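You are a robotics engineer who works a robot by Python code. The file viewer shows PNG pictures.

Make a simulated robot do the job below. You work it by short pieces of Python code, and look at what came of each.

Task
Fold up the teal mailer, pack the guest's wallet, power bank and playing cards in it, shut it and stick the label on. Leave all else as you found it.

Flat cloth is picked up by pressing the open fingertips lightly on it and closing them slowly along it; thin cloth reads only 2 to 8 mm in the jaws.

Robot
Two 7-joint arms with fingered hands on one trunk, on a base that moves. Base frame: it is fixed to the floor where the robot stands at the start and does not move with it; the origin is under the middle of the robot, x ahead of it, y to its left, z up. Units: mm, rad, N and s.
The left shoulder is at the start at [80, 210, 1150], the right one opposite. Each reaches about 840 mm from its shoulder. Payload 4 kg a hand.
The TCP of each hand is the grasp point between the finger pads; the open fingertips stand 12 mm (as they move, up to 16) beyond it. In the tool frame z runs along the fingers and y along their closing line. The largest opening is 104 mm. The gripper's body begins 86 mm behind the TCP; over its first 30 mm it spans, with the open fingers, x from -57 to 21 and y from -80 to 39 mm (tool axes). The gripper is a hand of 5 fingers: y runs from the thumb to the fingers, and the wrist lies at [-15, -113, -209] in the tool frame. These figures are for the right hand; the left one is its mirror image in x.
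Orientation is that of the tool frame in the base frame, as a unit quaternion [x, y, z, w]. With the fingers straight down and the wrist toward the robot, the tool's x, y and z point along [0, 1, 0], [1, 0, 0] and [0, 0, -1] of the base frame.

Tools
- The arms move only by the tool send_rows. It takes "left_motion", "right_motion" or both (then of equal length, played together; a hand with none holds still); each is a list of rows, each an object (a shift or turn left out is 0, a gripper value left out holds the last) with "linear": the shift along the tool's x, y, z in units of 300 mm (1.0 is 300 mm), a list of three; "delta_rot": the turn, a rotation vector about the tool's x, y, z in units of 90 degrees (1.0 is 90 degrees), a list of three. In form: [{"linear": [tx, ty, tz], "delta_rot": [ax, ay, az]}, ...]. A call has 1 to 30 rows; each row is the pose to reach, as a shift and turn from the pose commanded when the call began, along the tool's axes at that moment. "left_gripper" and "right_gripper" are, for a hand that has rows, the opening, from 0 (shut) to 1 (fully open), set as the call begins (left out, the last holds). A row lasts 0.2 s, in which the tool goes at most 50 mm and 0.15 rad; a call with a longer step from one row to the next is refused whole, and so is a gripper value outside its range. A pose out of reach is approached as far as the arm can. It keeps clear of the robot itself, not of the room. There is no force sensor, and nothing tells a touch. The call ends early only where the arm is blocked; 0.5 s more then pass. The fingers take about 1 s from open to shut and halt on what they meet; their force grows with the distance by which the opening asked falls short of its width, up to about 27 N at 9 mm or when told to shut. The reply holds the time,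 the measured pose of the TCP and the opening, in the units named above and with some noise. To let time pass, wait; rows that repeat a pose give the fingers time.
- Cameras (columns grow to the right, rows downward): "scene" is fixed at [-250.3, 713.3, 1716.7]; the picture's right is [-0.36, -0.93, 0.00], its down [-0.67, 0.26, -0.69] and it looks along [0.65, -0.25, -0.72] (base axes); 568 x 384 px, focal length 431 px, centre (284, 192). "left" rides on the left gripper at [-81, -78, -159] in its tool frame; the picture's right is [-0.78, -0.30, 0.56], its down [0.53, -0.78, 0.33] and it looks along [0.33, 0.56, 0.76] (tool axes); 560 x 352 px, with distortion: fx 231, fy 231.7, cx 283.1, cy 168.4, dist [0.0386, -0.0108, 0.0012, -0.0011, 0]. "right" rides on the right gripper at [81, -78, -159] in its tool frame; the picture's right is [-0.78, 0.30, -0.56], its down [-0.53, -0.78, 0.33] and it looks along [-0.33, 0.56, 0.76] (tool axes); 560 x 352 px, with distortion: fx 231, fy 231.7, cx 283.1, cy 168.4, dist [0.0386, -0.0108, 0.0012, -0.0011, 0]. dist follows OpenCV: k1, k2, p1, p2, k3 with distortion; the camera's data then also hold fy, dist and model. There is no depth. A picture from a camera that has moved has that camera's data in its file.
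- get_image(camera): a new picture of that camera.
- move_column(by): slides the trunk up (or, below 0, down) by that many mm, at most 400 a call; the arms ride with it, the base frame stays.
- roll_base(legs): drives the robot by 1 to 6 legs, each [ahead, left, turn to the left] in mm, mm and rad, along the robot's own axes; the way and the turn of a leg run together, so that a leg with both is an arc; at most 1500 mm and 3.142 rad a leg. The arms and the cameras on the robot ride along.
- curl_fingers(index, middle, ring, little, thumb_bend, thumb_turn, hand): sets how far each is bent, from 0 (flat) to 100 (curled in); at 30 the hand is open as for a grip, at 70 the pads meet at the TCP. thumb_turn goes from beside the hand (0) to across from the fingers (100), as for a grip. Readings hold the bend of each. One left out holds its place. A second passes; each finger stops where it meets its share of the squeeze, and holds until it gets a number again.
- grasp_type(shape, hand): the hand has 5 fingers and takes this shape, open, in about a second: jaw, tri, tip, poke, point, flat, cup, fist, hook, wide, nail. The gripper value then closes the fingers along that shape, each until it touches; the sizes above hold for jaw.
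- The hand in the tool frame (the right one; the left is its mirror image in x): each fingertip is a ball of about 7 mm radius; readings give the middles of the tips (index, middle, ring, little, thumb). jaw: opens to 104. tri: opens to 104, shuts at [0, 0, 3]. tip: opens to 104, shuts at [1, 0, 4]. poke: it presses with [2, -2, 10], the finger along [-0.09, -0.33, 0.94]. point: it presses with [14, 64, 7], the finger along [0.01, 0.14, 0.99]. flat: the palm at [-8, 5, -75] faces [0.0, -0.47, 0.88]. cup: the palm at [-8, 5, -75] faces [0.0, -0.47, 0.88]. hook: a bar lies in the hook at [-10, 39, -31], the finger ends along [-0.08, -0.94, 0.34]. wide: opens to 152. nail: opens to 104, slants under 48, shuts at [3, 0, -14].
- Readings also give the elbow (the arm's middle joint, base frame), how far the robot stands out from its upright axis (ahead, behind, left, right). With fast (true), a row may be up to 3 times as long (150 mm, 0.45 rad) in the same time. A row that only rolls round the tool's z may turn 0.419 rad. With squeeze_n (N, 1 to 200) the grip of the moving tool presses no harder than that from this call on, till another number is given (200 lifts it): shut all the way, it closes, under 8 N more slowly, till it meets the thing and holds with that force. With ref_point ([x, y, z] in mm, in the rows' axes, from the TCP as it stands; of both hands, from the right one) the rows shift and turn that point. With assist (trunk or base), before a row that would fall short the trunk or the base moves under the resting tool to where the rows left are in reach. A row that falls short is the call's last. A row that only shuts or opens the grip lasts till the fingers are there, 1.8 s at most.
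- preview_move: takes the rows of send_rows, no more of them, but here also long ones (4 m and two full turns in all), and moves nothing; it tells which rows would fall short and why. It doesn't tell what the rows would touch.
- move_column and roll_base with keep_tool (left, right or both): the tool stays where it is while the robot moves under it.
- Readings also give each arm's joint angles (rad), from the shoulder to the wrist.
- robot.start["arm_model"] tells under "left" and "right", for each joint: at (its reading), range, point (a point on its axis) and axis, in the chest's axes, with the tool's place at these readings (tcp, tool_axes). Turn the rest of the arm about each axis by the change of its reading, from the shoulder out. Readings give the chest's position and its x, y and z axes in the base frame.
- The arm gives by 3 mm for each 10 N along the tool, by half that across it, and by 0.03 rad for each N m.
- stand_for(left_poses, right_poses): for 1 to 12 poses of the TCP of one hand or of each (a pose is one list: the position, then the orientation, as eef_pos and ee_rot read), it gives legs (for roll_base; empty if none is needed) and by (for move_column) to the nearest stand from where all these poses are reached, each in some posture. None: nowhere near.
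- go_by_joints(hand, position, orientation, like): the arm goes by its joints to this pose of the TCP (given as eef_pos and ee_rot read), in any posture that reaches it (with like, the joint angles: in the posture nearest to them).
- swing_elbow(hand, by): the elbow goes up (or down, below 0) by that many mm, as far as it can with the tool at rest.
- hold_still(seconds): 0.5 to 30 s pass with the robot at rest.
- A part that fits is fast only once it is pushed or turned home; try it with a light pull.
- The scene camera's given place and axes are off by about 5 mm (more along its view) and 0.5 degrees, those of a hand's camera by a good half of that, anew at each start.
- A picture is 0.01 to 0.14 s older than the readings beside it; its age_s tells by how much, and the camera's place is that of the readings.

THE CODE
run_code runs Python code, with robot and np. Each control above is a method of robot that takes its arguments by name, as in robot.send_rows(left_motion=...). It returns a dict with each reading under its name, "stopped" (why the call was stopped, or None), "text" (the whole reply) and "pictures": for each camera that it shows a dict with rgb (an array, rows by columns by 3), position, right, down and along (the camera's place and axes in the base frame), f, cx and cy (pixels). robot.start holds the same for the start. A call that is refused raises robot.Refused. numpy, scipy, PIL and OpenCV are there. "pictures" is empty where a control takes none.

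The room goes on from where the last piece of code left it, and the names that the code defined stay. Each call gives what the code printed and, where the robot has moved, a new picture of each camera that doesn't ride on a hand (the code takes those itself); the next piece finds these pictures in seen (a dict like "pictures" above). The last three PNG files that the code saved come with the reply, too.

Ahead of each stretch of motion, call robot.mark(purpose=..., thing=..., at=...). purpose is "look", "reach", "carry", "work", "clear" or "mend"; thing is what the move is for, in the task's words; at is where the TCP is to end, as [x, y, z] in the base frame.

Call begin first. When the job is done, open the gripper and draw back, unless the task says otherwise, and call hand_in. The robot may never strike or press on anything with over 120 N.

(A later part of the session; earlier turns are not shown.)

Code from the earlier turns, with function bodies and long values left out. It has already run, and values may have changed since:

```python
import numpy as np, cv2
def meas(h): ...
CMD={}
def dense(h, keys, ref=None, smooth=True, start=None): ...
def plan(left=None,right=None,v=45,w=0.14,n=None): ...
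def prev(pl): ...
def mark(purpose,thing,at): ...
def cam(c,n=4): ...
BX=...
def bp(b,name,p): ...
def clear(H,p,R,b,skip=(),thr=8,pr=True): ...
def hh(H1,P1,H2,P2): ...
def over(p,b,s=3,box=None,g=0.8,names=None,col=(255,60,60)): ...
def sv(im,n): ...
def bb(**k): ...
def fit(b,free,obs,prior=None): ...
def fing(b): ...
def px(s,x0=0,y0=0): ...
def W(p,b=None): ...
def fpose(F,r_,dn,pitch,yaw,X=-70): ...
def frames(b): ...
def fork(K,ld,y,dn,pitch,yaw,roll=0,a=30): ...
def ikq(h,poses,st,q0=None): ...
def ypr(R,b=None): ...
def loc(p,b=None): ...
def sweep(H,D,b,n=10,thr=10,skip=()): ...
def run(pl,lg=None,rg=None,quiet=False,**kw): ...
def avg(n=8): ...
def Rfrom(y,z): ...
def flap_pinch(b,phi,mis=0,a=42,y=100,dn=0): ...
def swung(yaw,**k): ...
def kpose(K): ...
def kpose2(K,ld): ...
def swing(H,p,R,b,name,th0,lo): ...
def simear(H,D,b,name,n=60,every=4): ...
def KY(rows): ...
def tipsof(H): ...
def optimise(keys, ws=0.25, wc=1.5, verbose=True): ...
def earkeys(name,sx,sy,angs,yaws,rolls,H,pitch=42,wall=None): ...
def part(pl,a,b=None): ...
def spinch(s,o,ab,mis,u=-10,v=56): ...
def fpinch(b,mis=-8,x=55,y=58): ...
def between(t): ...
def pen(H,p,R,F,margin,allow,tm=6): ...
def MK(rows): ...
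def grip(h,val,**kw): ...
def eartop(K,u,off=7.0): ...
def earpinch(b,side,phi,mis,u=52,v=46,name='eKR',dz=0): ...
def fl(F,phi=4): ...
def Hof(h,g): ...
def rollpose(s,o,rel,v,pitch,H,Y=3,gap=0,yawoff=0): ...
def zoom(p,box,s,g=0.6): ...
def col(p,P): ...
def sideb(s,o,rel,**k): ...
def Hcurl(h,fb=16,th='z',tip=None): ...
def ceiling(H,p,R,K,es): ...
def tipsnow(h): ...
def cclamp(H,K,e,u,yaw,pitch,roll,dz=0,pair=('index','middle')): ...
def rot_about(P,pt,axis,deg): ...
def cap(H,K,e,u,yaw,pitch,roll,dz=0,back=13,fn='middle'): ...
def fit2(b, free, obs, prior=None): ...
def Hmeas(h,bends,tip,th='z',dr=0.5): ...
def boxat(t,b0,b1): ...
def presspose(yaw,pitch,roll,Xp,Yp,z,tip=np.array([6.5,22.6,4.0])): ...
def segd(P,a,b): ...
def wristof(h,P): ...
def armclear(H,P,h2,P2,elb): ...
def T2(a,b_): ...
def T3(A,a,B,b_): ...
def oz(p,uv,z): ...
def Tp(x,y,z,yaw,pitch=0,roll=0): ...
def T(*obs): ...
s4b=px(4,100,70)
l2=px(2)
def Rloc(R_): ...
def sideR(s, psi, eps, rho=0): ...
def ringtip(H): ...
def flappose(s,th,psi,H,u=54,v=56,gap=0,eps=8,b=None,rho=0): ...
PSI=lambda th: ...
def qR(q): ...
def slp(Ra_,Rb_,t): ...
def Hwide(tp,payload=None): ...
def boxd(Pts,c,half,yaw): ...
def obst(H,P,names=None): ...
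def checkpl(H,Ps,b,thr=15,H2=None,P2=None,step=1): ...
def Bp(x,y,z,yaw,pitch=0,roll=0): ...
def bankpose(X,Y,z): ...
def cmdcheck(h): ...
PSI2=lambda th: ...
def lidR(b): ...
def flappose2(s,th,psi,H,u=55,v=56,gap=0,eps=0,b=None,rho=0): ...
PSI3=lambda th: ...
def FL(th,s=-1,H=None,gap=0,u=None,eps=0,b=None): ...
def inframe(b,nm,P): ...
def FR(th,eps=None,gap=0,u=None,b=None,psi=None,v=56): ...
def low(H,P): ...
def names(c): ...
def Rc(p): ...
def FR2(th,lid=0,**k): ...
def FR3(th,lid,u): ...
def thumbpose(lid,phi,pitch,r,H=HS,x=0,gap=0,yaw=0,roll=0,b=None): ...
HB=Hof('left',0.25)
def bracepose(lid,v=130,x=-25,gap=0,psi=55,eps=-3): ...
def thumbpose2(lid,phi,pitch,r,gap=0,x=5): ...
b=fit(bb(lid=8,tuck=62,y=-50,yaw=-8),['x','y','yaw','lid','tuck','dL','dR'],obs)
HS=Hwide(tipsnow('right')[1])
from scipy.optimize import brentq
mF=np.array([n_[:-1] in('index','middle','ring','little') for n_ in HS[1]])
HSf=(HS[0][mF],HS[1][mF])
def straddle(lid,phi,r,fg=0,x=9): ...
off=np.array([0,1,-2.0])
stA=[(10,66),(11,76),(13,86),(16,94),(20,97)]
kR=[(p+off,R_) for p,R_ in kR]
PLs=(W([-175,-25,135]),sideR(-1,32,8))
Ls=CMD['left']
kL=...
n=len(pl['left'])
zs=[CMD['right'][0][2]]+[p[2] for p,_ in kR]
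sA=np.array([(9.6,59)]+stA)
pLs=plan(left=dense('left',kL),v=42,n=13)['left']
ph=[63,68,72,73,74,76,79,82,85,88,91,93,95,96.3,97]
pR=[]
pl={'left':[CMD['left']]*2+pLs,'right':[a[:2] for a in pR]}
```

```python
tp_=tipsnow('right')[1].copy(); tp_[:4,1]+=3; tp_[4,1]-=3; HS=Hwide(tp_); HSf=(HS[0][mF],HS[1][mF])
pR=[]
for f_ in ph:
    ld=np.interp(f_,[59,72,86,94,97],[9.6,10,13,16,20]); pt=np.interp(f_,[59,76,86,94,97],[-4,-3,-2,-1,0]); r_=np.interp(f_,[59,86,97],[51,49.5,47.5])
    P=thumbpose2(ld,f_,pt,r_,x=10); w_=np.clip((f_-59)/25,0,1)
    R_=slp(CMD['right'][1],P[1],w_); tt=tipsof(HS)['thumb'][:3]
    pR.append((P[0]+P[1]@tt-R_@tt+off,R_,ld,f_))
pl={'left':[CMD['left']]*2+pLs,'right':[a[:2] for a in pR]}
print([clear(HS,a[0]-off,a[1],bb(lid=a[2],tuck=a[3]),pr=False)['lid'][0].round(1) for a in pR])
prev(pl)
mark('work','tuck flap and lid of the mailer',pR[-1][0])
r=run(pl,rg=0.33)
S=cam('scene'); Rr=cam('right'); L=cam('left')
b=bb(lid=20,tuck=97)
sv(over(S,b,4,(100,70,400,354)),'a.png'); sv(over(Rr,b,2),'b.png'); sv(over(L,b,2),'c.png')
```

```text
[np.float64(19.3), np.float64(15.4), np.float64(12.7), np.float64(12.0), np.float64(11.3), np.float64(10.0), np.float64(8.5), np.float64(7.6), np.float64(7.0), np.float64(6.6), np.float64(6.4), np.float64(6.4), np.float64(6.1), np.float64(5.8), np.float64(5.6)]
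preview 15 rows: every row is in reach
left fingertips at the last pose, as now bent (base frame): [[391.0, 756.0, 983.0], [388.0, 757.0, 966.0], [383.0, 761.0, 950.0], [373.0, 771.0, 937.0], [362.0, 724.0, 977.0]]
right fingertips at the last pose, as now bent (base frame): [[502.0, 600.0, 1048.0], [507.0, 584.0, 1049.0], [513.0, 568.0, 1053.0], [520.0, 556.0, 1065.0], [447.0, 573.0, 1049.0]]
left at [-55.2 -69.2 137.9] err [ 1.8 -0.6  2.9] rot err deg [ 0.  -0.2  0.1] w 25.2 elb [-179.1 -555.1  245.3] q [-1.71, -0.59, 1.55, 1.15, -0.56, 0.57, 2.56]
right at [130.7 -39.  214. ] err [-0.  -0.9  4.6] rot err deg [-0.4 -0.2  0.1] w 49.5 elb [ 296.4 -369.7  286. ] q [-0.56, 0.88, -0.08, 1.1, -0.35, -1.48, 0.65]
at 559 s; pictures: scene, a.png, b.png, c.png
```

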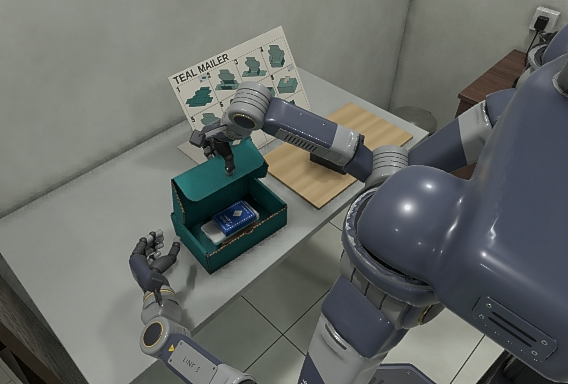

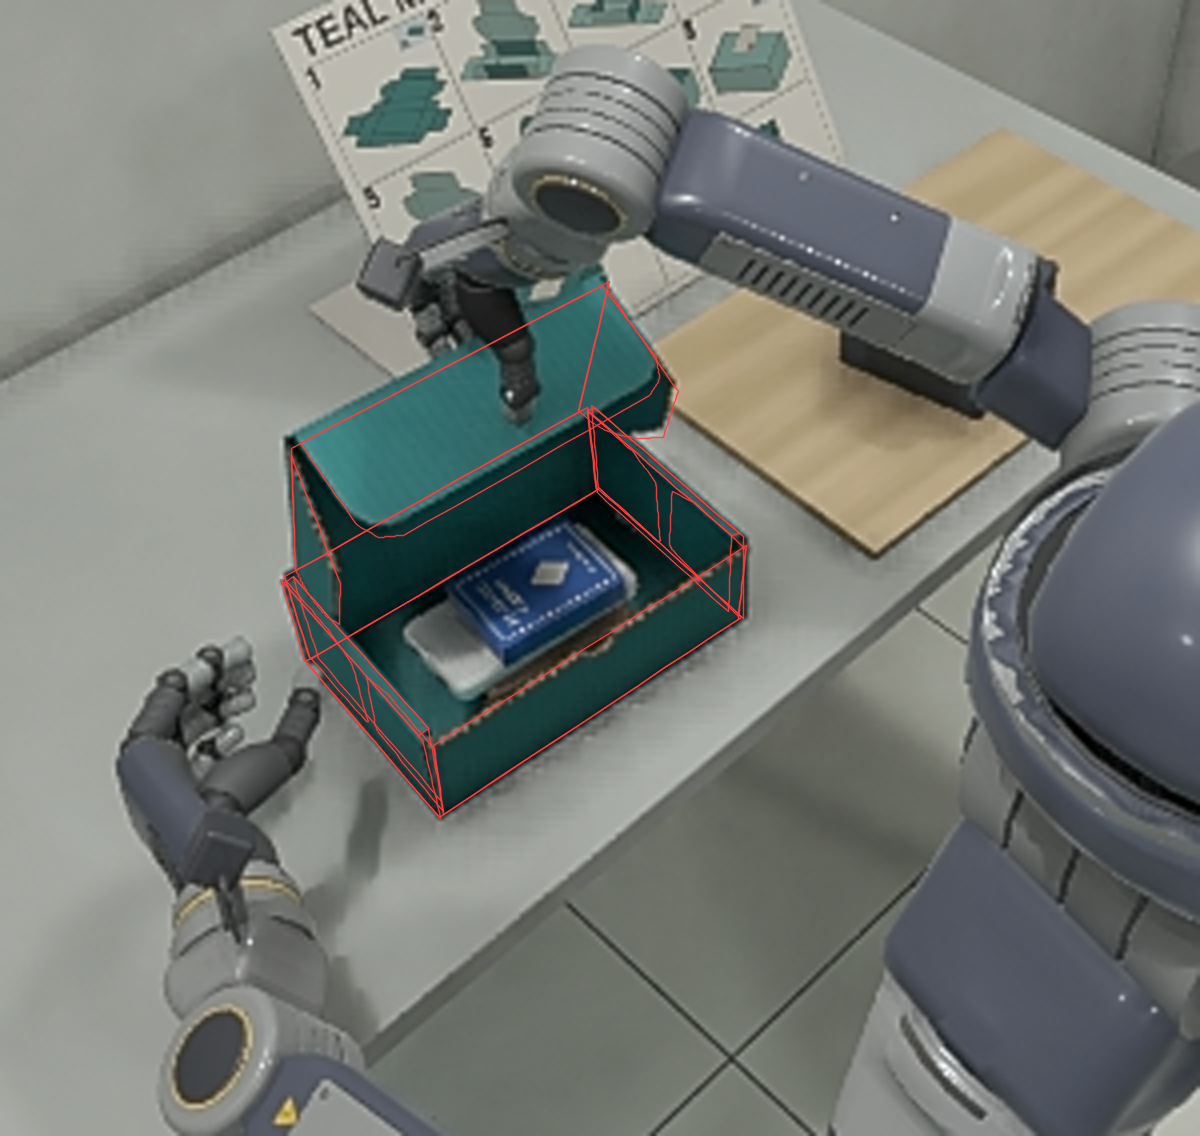

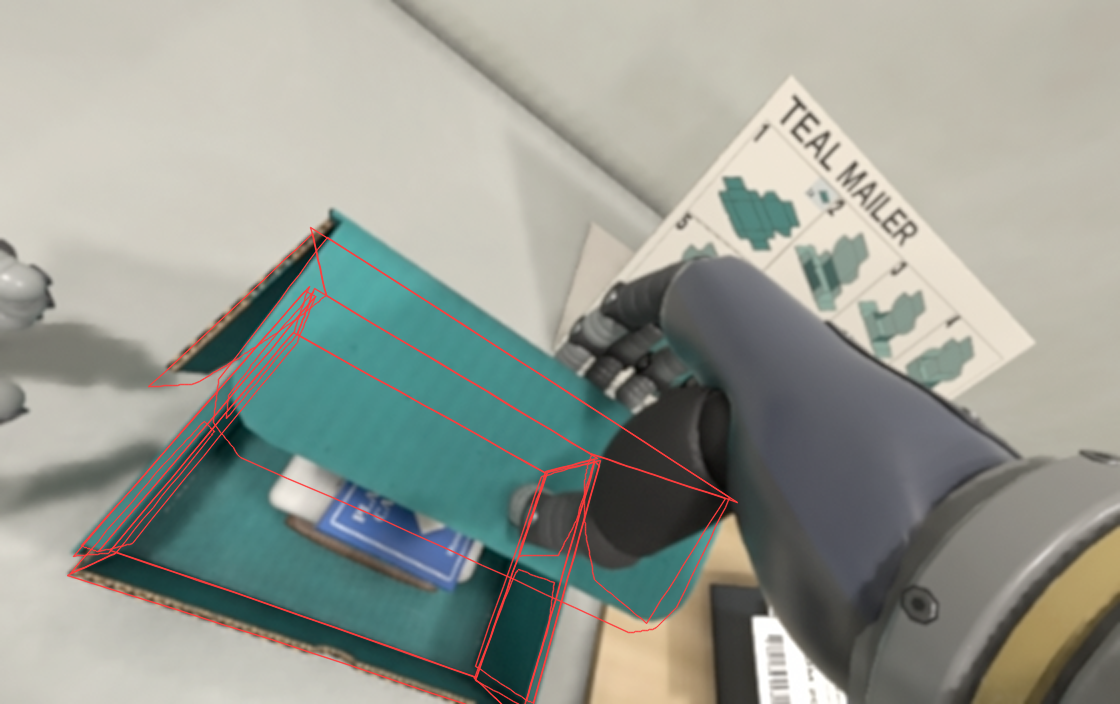

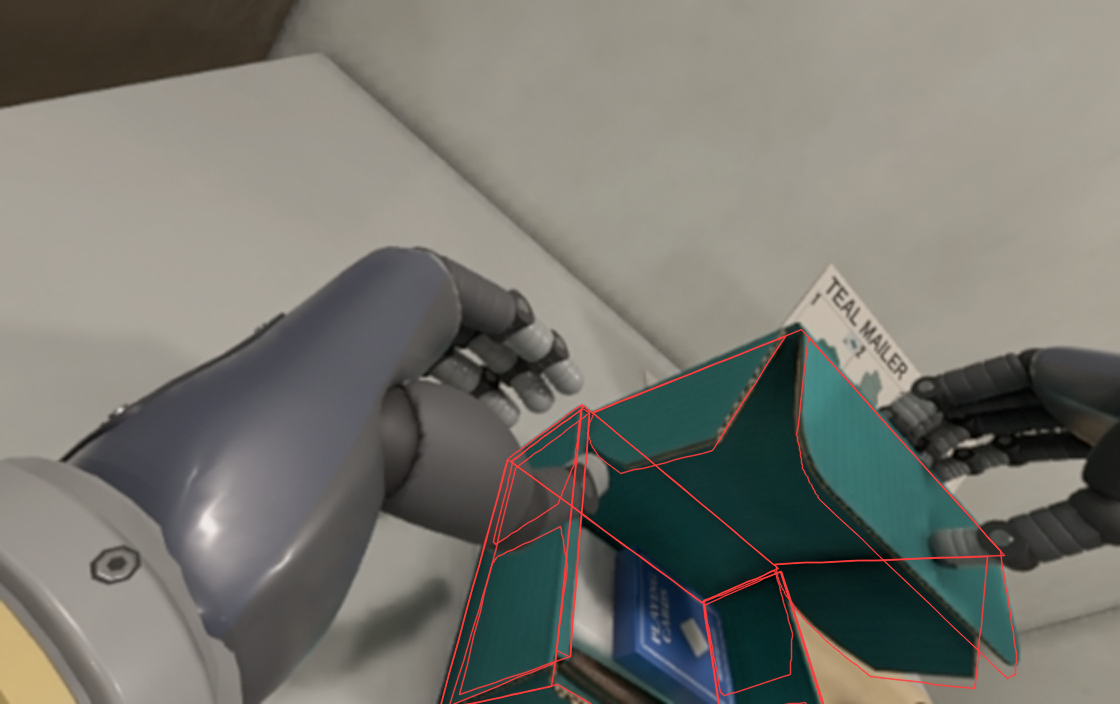

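```python
obs=[(S,'lid',(-107.5,149),s4b(286,437)),(S,'dR',(70,117),s4b(673,381)),(S,'dR',(70,63),s4b(662,428)),
(Rr,'lid',(-107.5,149),l2(331,210)),(Rr,'dL',(-70,117),l2(166,371)),(L,'dL',(-70,117),l2(717,443)),(L,'dL',(-70,63),l2(624,469)),(L,'lid',(-107.5,149),l2(799,324)),(L,'dR',(70,117),l2(977,679)),(L,'dR',(70,63),l2(873,671)),(S,'tuck',(-84,73),s4b(395,524)),(Rr,'tuck',(-84,73),l2(246,425)),(Rr,'tuck',(84,73),l2(645,621))]
b=fit(bb(lid=17,tuck=94),['lid','tuck','dL','dR'],obs); BX.update(b)
tn=tipsnow('right'); HS=Hwide(tn[1]); HSf=(HS[0][mF],HS[1][mF]); e_=meas('right')[0]-CMD['right'][0]; print(e_)
print(inframe(BX,'tuck',tn[0][4]+e_).round(1),inframe(BX,'lid',tn[0][:4]+e_).round(1))
for a in [(24,96,52),(30,97,50),(36,98,48),(42,99,46),(48,100,44),(54,100,42),(60,100,40),(66,100,38),(73,98,35)]:
    P,pt=straddle(*a); bt=bb(lid=a[0],tuck=a[1])
    print(a,round(pt,1),loc(P[0]).round(0),clear(HS,*P,bt,thr=15),inframe(bt,'lid',P[0]+tipsof(HS)['middle'][:3]@P[1].T)[0].round(0),'tip',loc(bp(bt,'tuck',[0,73,0])).round(0))
sv(over(L,BX,5,(270,150,460,290)),'c.png'); sv(zoom(L,(270,170,380,260),9),'b.png')
```

```text
{'lid': 17.1, 'tuck': 94.9, 'dL': 80.4, 'dR': 86.0} rms 1.86
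[-0.  -0.9  4.6]
[[ 8.3 53.  -7.1]] [[  3.3 134.2  -9.5]
 [ 20.1 134.3  -9. ]
 [ 37.2 138.  -10.5]
 [ 50.8 148.9 -16.3]]
(24, 96, 52) 3.1 [ 10.   6. 205.] lid:-0(middle3) tuck:-0(thumb3) [ 21. 131.  -8.] tip [  0. -42. 184.]
(30, 97, 50) 4.4 [ 10.  -4. 194.] lid:-0(middle3) tuck:0(thumb3) [ 21. 126.  -8.] tip [  0. -52. 169.]
(36, 98, 48) 6.5 [ 10. -13. 183.] lid:-0(middle3) tuck:-0(thumb3) [ 21. 121.  -8.] tip [  0. -59. 154.]
(42, 99, 46) 9.0 [ 10. -21. 172.] lid:-0(middle3) tuck:0(thumb3) [ 21. 117.  -8.] tip [  0. -65. 139.]
(48, 100, 44) 11.9 [ 10. -28. 160.] lid:-0(middle3) tuck:0(thumb3) [ 21. 114.  -8.] tip [  0. -70. 122.]
(54, 100, 42) 14.9 [ 10. -34. 149.] lid:-0(middle3) tuck:0(thumb3) [ 21. 111.  -8.] tip [  0. -73. 107.]
(60, 100, 40) 18.1 [ 10. -39. 137.] lid:-0(middle3) tuck:-0(thumb3) [ 21. 109.  -8.] tip [  0. -75.  91.]
(66, 100, 38) 21.5 [ 10. -43. 125.] lid:-0(middle3) tuck:0(thumb3) [ 21. 107.  -8.] tip [ -0. -75.  75.]
(73, 98, 35) 24.6 [ 10. -47. 111.] F:8(thumb3) lid:-0(middle3) tuck:0(thumb3) [ 21. 106.  -8.] tip [  0. -76.  56.]
at 559 s; pictures: scene, c.png, b.png
```

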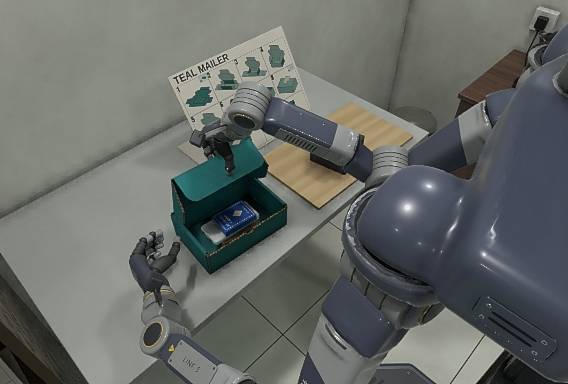

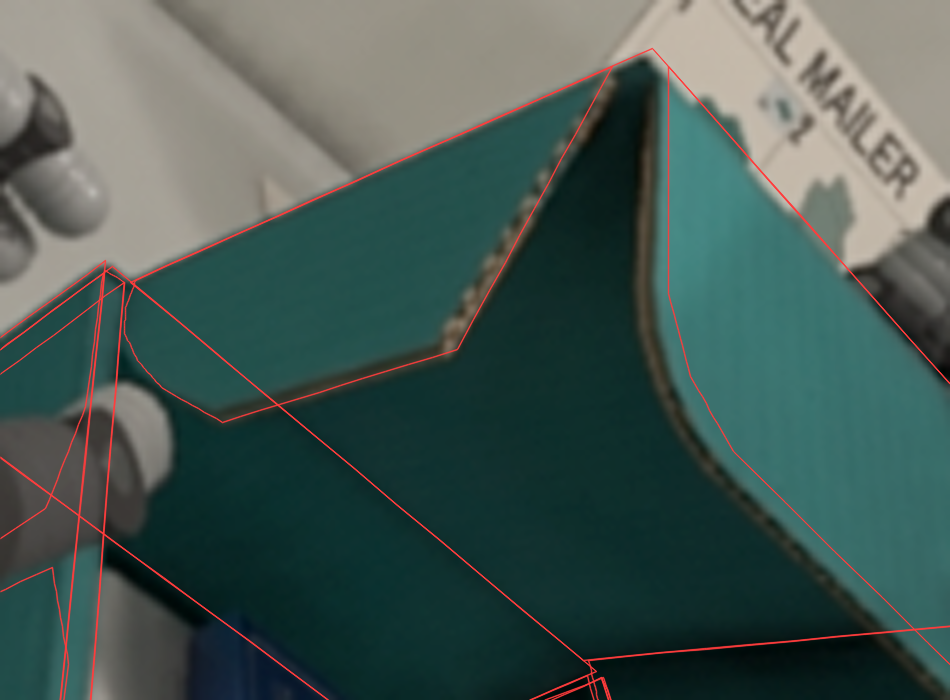

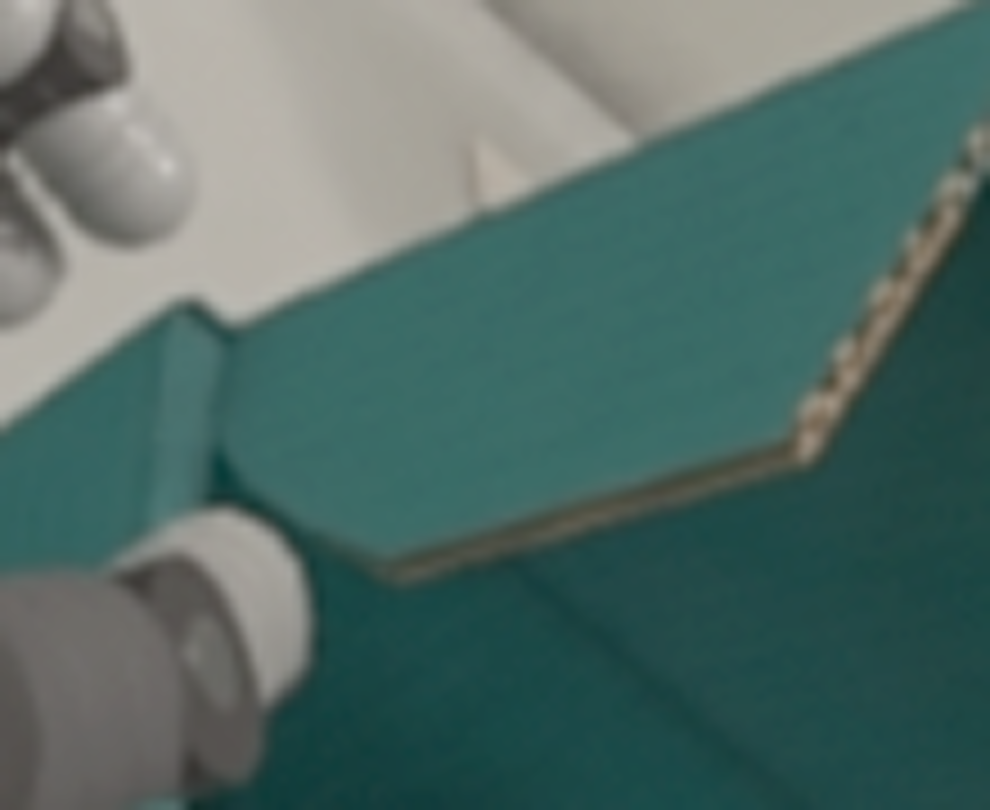

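```python
off=np.array([0,0.9,-3.5])
seqC=[(24,96,52),(30,97,50),(36,98,48),(42,99,46)]
keys=[straddle(*a)[0] for a in seqC]; keys=[(p+off,R_) for p,R_ in keys]
pl=plan(right=dense('right',keys),v=11); print(len(pl['right'])); prev(pl)
mark('work','lid of the mailer',keys[-1][0])
r=run(pl)
S=cam('scene'); Rr=cam('right'); L=cam('left')
b=bb(lid=42,tuck=99,dL=87,dR=87)
sv(over(S,b,4,(100,70,400,354)),'a.png'); sv(over(Rr,b,2),'b.png'); sv(over(L,b,2),'c.png')
```

```text
7
preview 7 rows: every row is in reach
right fingertips at the last pose, as now bent (base frame): [[466.0, 587.0, 1013.0], [471.0, 571.0, 1013.0], [476.0, 554.0, 1017.0], [482.0, 541.0, 1029.0], [407.0, 561.0, 1003.0]]
right at [125.9 -82.3 172.2] err [-1.7 -2.2  3.7] rot err deg [ 0.3 -0.3  0.3] w 48.3 elb [ 321.  -425.5  235.1] q [-0.61, 0.62, -0.16, 1.32, -0.5, -1.37, 0.81]
at 561 s; pictures: scene, a.png, b.png, c.png
```

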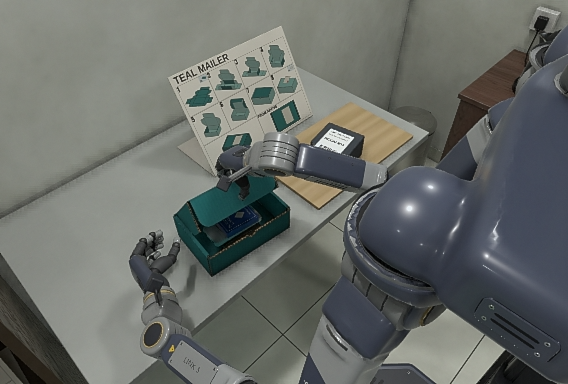

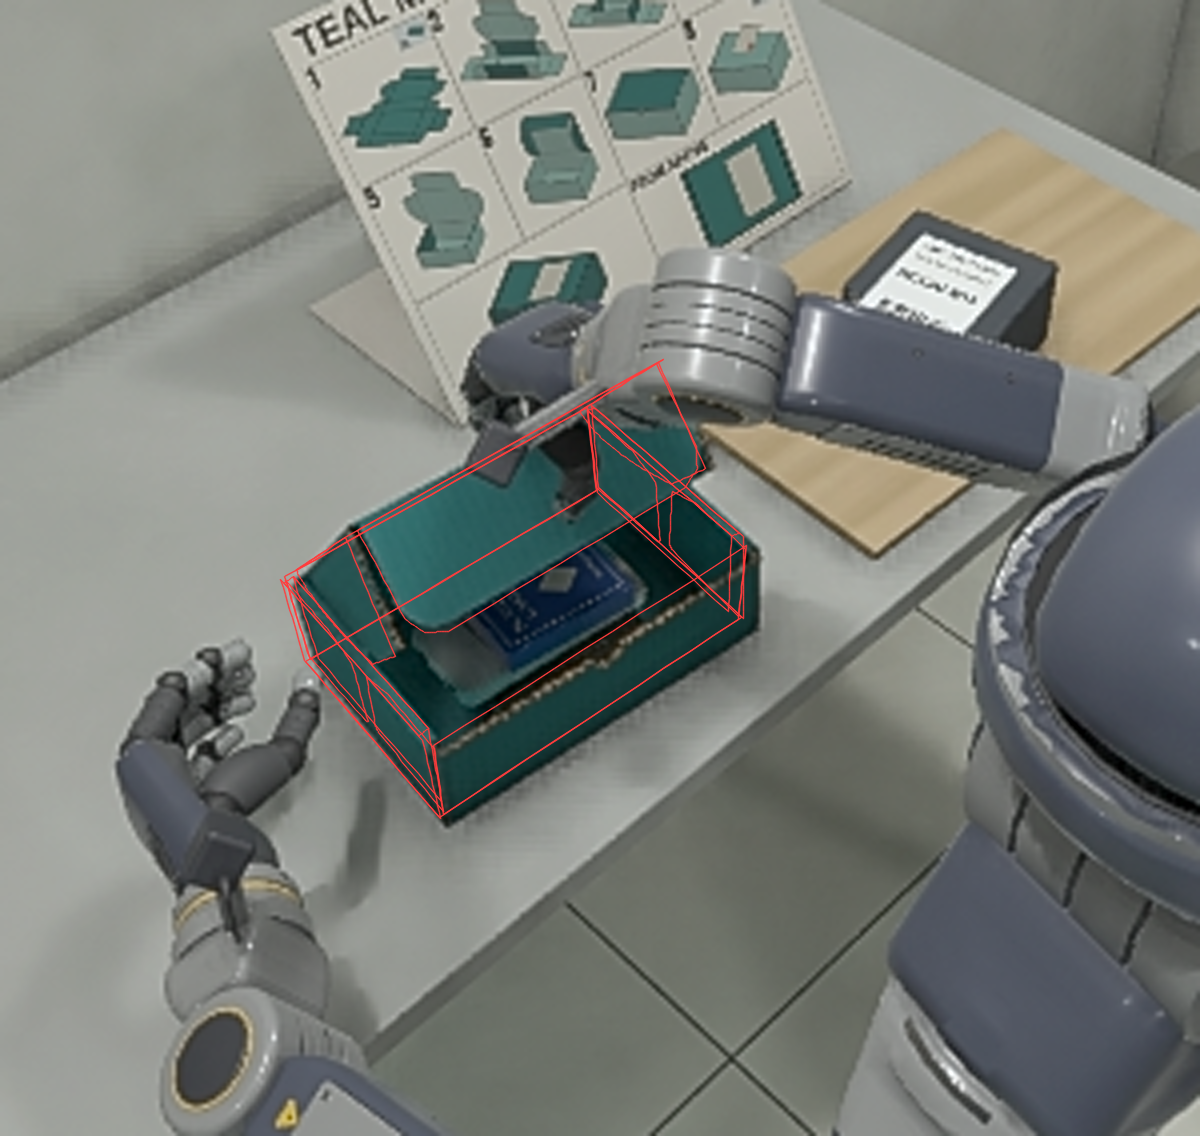

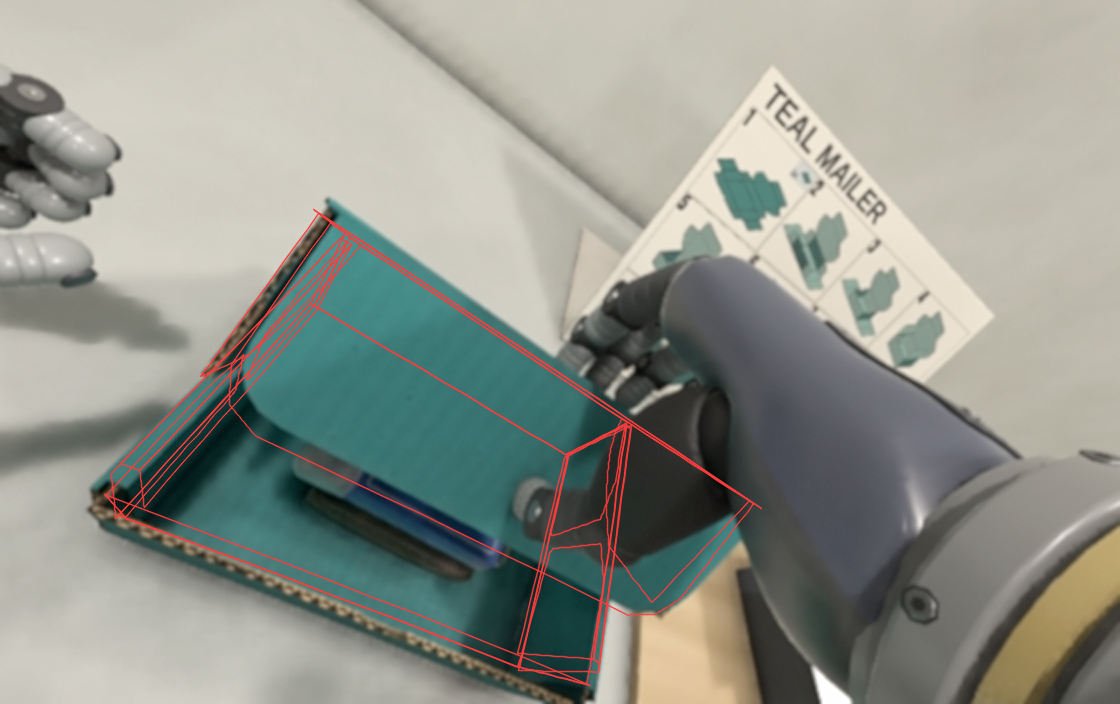

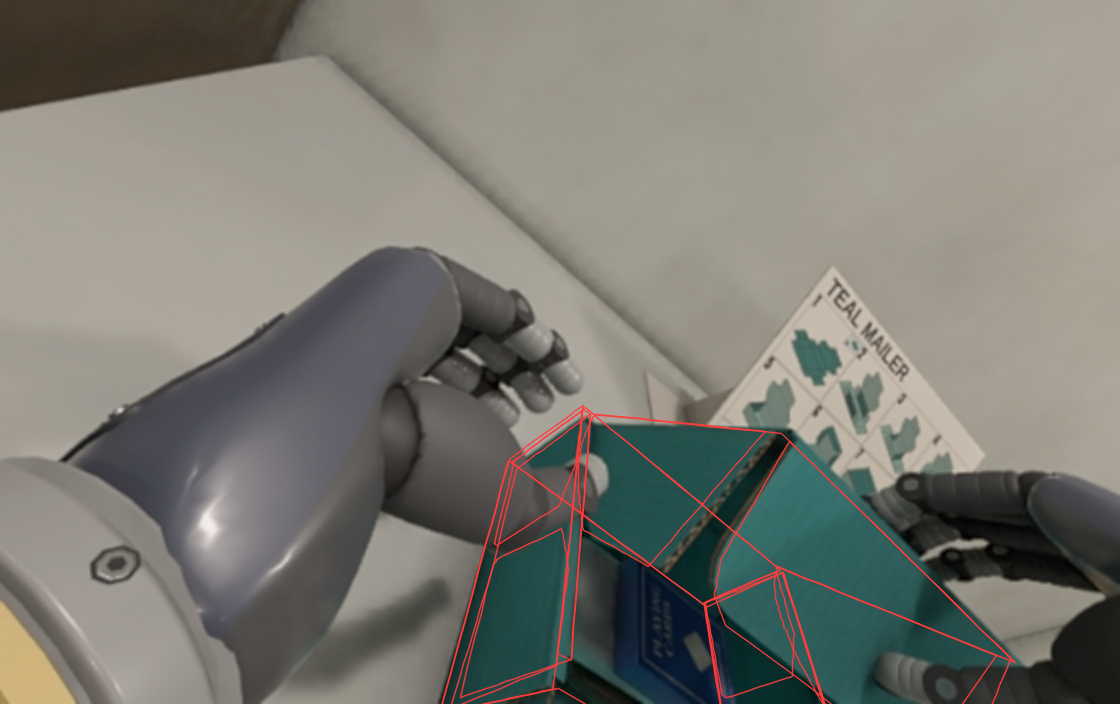

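```python
obs=[(S,'floor',(-118,-76.5),s4b(447,826)),(S,'floor',(118,-76.5),s4b(760,629)),(S,'lid',(-107.5,149),s4b(352,526)),(S,'dL',(-70,117),s4b(403,647)),(S,'tuck',(-84,73),s4b(440,628)),(S,'F',(-115,79),s4b(760,556)),(S,'F',(115,79),s4b(440,752)),
(Rr,'lid',(-107.5,149),l2(327,199)),(Rr,'dL',(-70,117),l2(207,372)),(Rr,'F',(115,79),l2(90,509)),(Rr,'tuck',(-84,73),l2(272,420)),(Rr,'tuck',(84,73),l2(635,613)),(L,'dL',(-70,117),l2(665,570)),(L,'lid',(-107.5,149),l2(788,429)),(L,'lid',(107.5,149),l2(1015,662))]
b=fit(bb(lid=36,tuck=99,y=-70,yaw=-7),['x','y','yaw','lid','tuck','dL'],obs); BX.update(b); BX['dR']=88
tn=tipsnow('right'); HS=Hwide(tn[1]); HSf=(HS[0][mF],HS[1][mF]); e_=meas('right')[0]-CMD['right'][0]; print(e_)
print(inframe(BX,'tuck',tn[0][4]+e_).round(1),inframe(BX,'lid',tn[0][:4]+e_).round(1), loc(bp(BX,'tuck',[0,73,0])))
sv(over(S,BX,6,(160,150,310,290)),'a.png'); sv(over(Rr,BX,2),'b.png'); sv(zoom(S,(230,160,300,240),12),'c.png')
```

```text
{'x': 120.8, 'y': -66.5, 'yaw': -6.1, 'lid': 38.6, 'tuck': 106.2, 'dL': 88.6} rms 1.75
[-1.7 -2.2  3.7]
[[ 7.4 47.  -7.7]] [[  0.1 113.5  -7.1]
 [ 16.9 114.4  -7.6]
 [ 34.6 117.2  -8.9]
 [ 48.5 127.4 -13.6]] [ -0.  -54.7 141. ]
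at 561 s; pictures: scene, a.png, b.png, c.png
```

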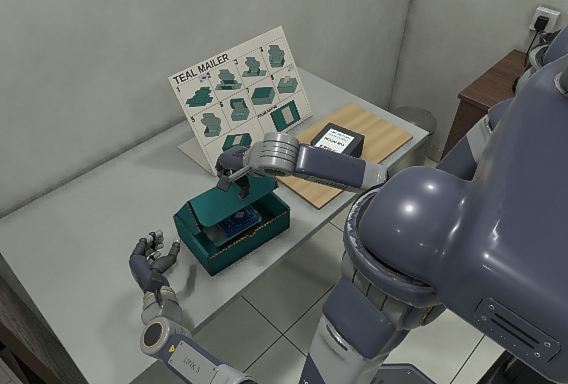

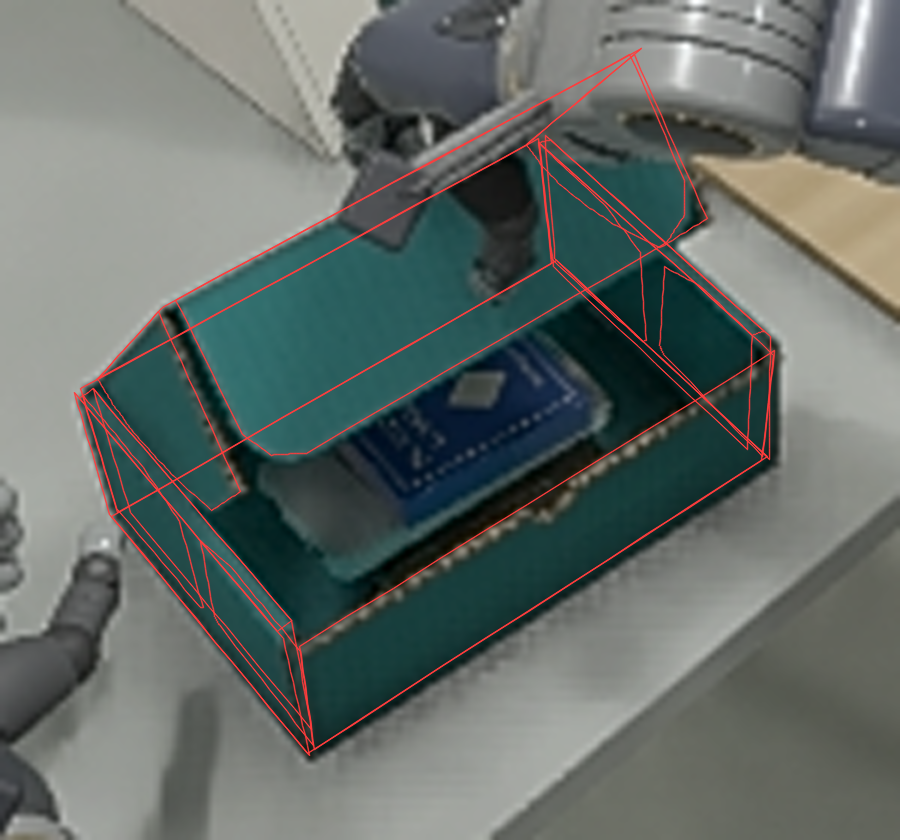

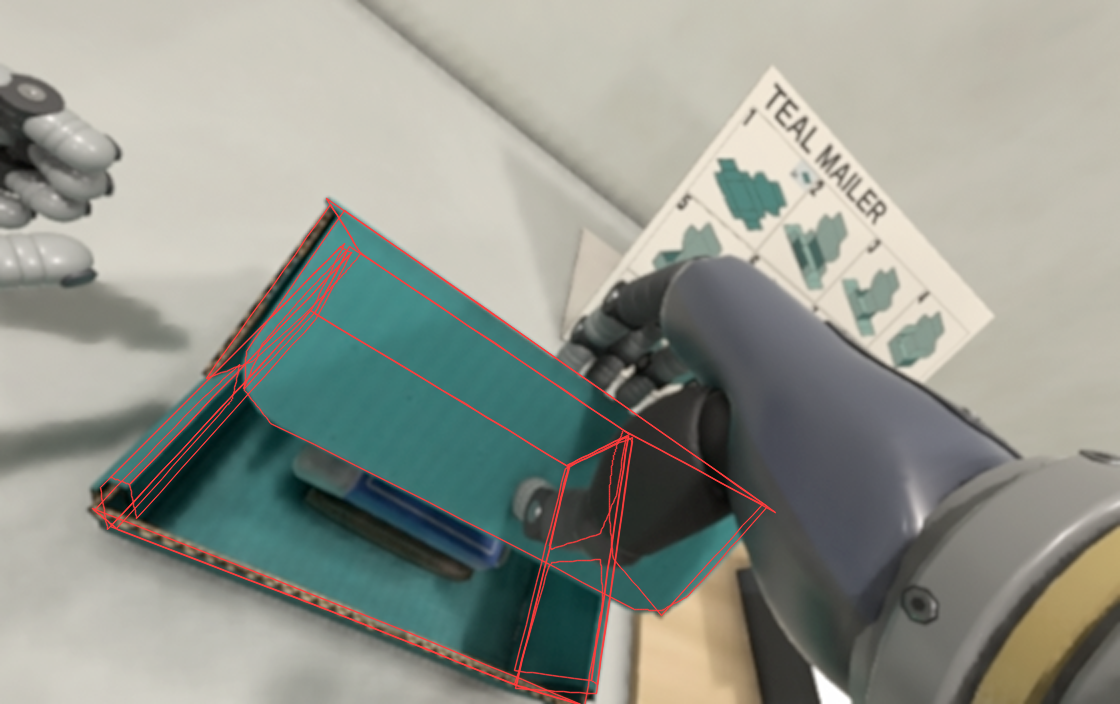

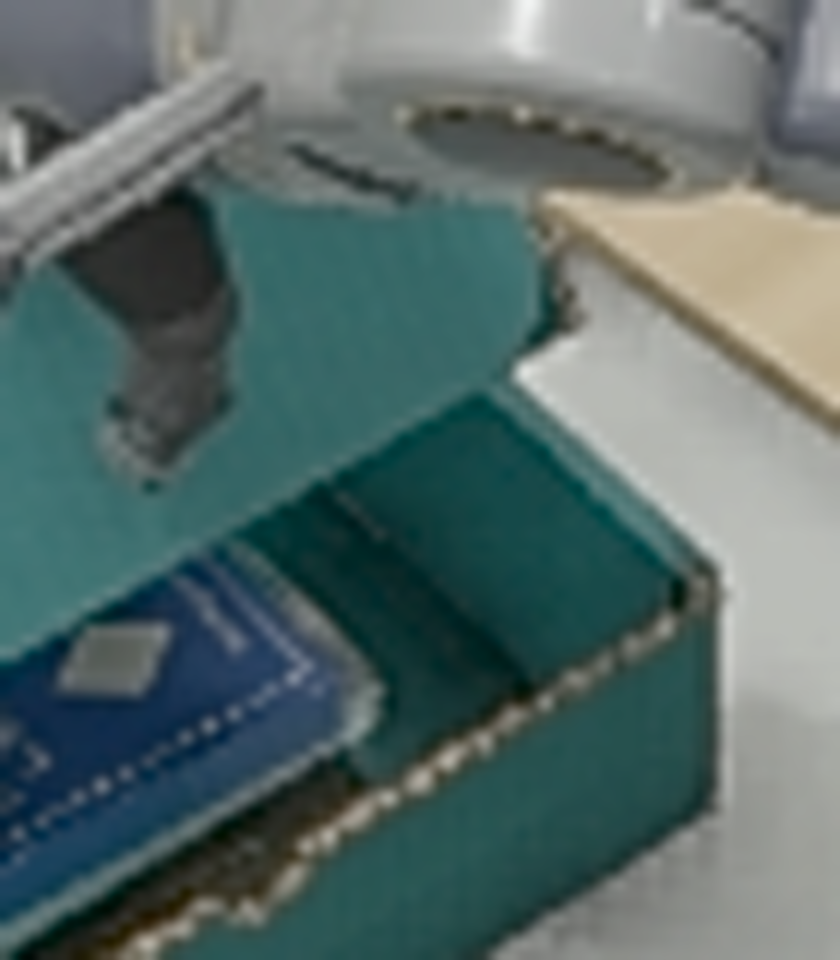

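```python
off=np.array([1.0,1.5,-3.5])
seqC=[(45,104,45.5),(52,102.5,43.5),(59,101.5,41)]
ks=[straddle(*a,x=7.5) for a in seqC]; print([round(k_[1],1) for k_ in ks]); keys=[(k_[0][0]+off,k_[0][1]) for k_ in ks]
pl=plan(right=dense('right',keys),v=11); print(len(pl['right'])); prev(pl)
mark('work','lid of the mailer',keys[-1][0])
r=run(pl)
S=cam('scene'); Rr=cam('right'); L=cam('left')
b=bb(lid=59,tuck=101.5)
sv(over(S,b,6,(160,150,310,290)),'a.png'); sv(over(Rr,b,2),'b.png'); sv(over(L,b,2),'c.png')
```

```text
[15.9, 19.4, 22.3]
5
preview 5 rows: every row is in reach
right fingertips at the last pose, as now bent (base frame): [[439.0, 577.0, 986.0], [444.0, 561.0, 987.0], [448.0, 544.0, 990.0], [447.0, 529.0, 1001.0], [386.0, 553.0, 963.0]]
right at [ 123.3 -110.5  137.6] err [-1.4 -2.9  2.8] rot err deg [ 0.2 -0.1 -0.1] w 52.4 elb [ 350.  -473.   210.2] q [-0.66, 0.41, -0.26, 1.37, -0.8, -1.22, 1.1]
at 563 s; pictures: scene, a.png, b.png, c.png
```

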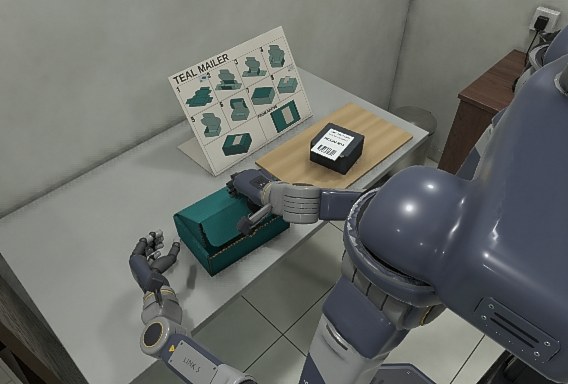

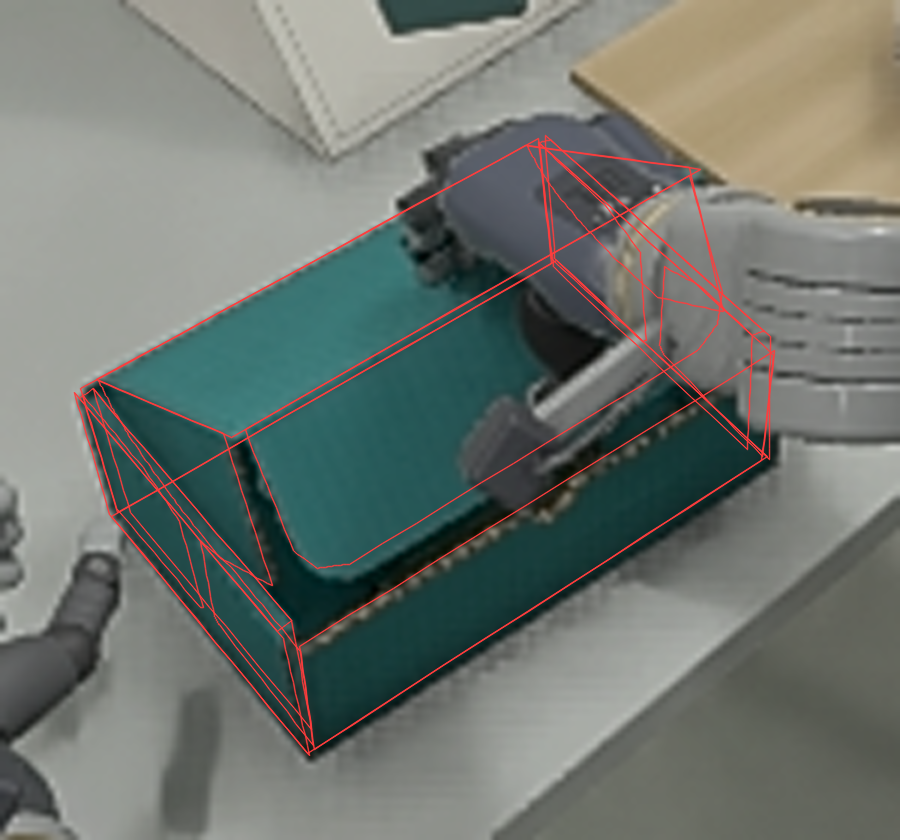

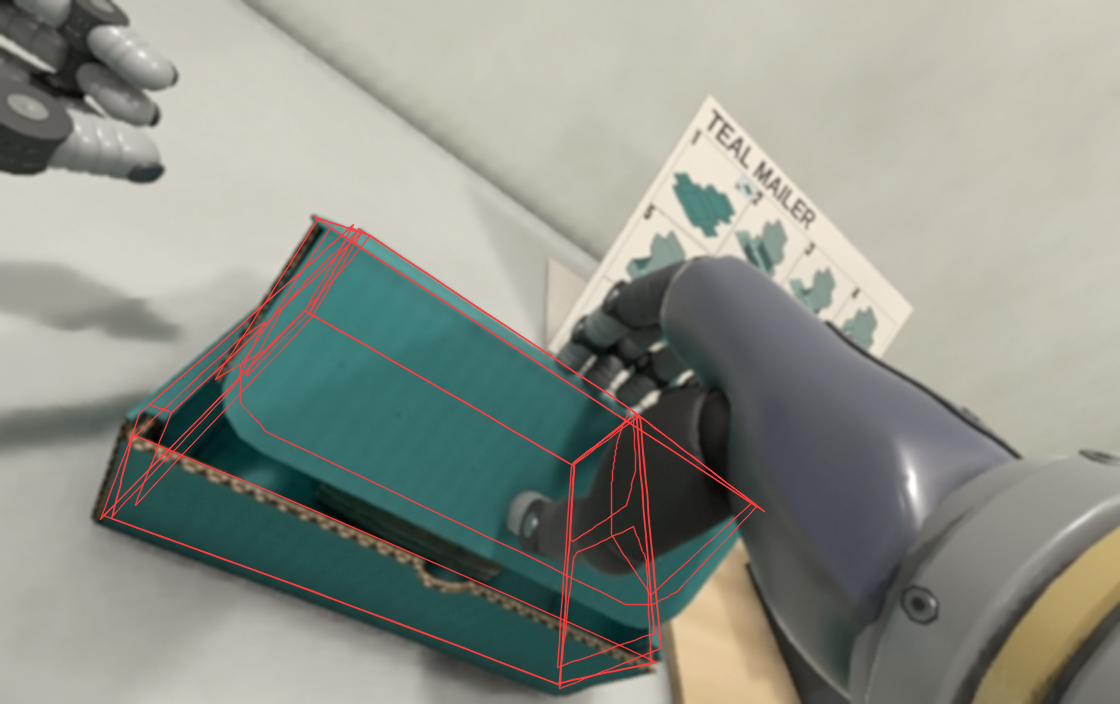

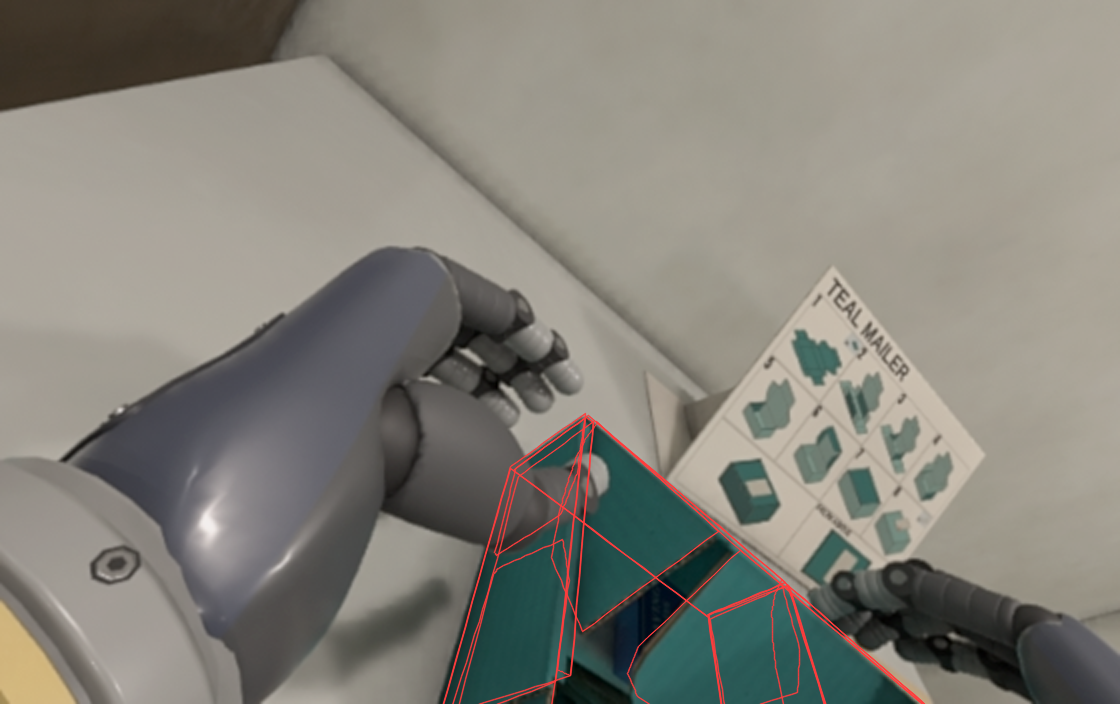

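```python
s6=px(6,160,150)
obs=[(S,'floor',(-118,-76.5),s6(310,758)),(S,'floor',(118,-76.5),s6(778,463)),(S,'lid',(-107.5,149),s6(232,438)),(S,'tuck',(-84,73),s6(347,578)),(S,'F',(115,79),s6(302,650)),
(Rr,'lid',(-107.5,149),l2(313,216)),(Rr,'F',(115,79),l2(127,436)),(Rr,'floor',(-118,-76.5),l2(95,518)),(Rr,'tuck',(-84,73),l2(255,449)),(Rr,'tuck',(84,73),l2(640,629)),(Rr,'F',(-115,79),l2(655,670)),(L,'dL',(-70,117),l2(583,629)),(L,'lid',(-107.5,149),l2(730,547))]
b=fit(bb(lid=59,tuck=97),['x','y','yaw','lid','tuck'],obs); BX.update(b)
tn=tipsnow('right'); HS=Hwide(tn[1]); HSf=(HS[0][mF],HS[1][mF]); e_=meas('right')[0]-CMD['right'][0]; print(e_, tn[1].round(1))
print(inframe(BX,'tuck',tn[0][4]+e_).round(1),inframe(BX,'lid',tn[0][:4]+e_).round(1), loc(bp(BX,'tuck',[0,73,0])))
for a in [(62,100,40),(66,101,38),(70,100,36),(74,98,33)]:
    P,pt=straddle(*a,x=7.5); bt=bb(lid=a[0],tuck=a[1])
    print(a,round(pt,1),loc(P[0]).round(0),clear(HS,*P,bt,thr=15),inframe(bt,'lid',P[0]+tipsof(HS)['middle'][:3]@P[1].T)[0].round(0),'tip',loc(bp(bt,'tuck',[0,73,0])).round(0))
print(loc(meas('right')[0]), ypr(meas('right')[1],BX))
sv(over(Rr,BX,3,(30,90,400,352)),'b.png')
```

```text
{'x': 121.0, 'y': -69.0, 'yaw': -6.6, 'lid': 58.7, 'tuck': 93.9} rms 1.14
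[-1.4 -2.9  2.8] [[  5.5  31.6   2.3]
 [-11.2  31.4   2.2]
 [-28.   32.7  -1.6]
 [-41.6  34.1 -14. ]
 [  0.2 -36.9   1.1]]
[[ 7.2 47.7 -5.9]] [[  1.2 111.6  -7.7]
 [ 18.  111.7  -7.6]
 [ 34.8 113.9 -11. ]
 [ 48.4 123.2 -19.3]] [ -0.  -81.8  97.5]
(62, 100, 40) 17.5 [  8. -38. 132.] lid:-0(middle3) tuck:-0(thumb3) [ 19. 104.  -8.] tip [ -0. -75.  85.]
(66, 101, 38) 19.2 [  8. -39. 124.] lid:-0(middle3) tuck:0(thumb3) [ 19. 101.  -8.] tip [  0. -74.  74.]
(70, 100, 36) 20.9 [  8. -42. 116.] F:14(thumb3) lid:-0(middle3) tuck:-0(thumb3) [ 19. 101.  -8.] tip [ -0. -75.  64.]
(74, 98, 33) 21.5 [  8. -44. 109.] F:7(thumb3) lid:-0(middle3) tuck:-0(thumb3) [ 19. 100.  -8.] tip [ -0. -75.  54.]
[  7.1 -40.9 137.6] [ 0.5 22.5 -0. ]
at 563 s; pictures: scene, b.png
```

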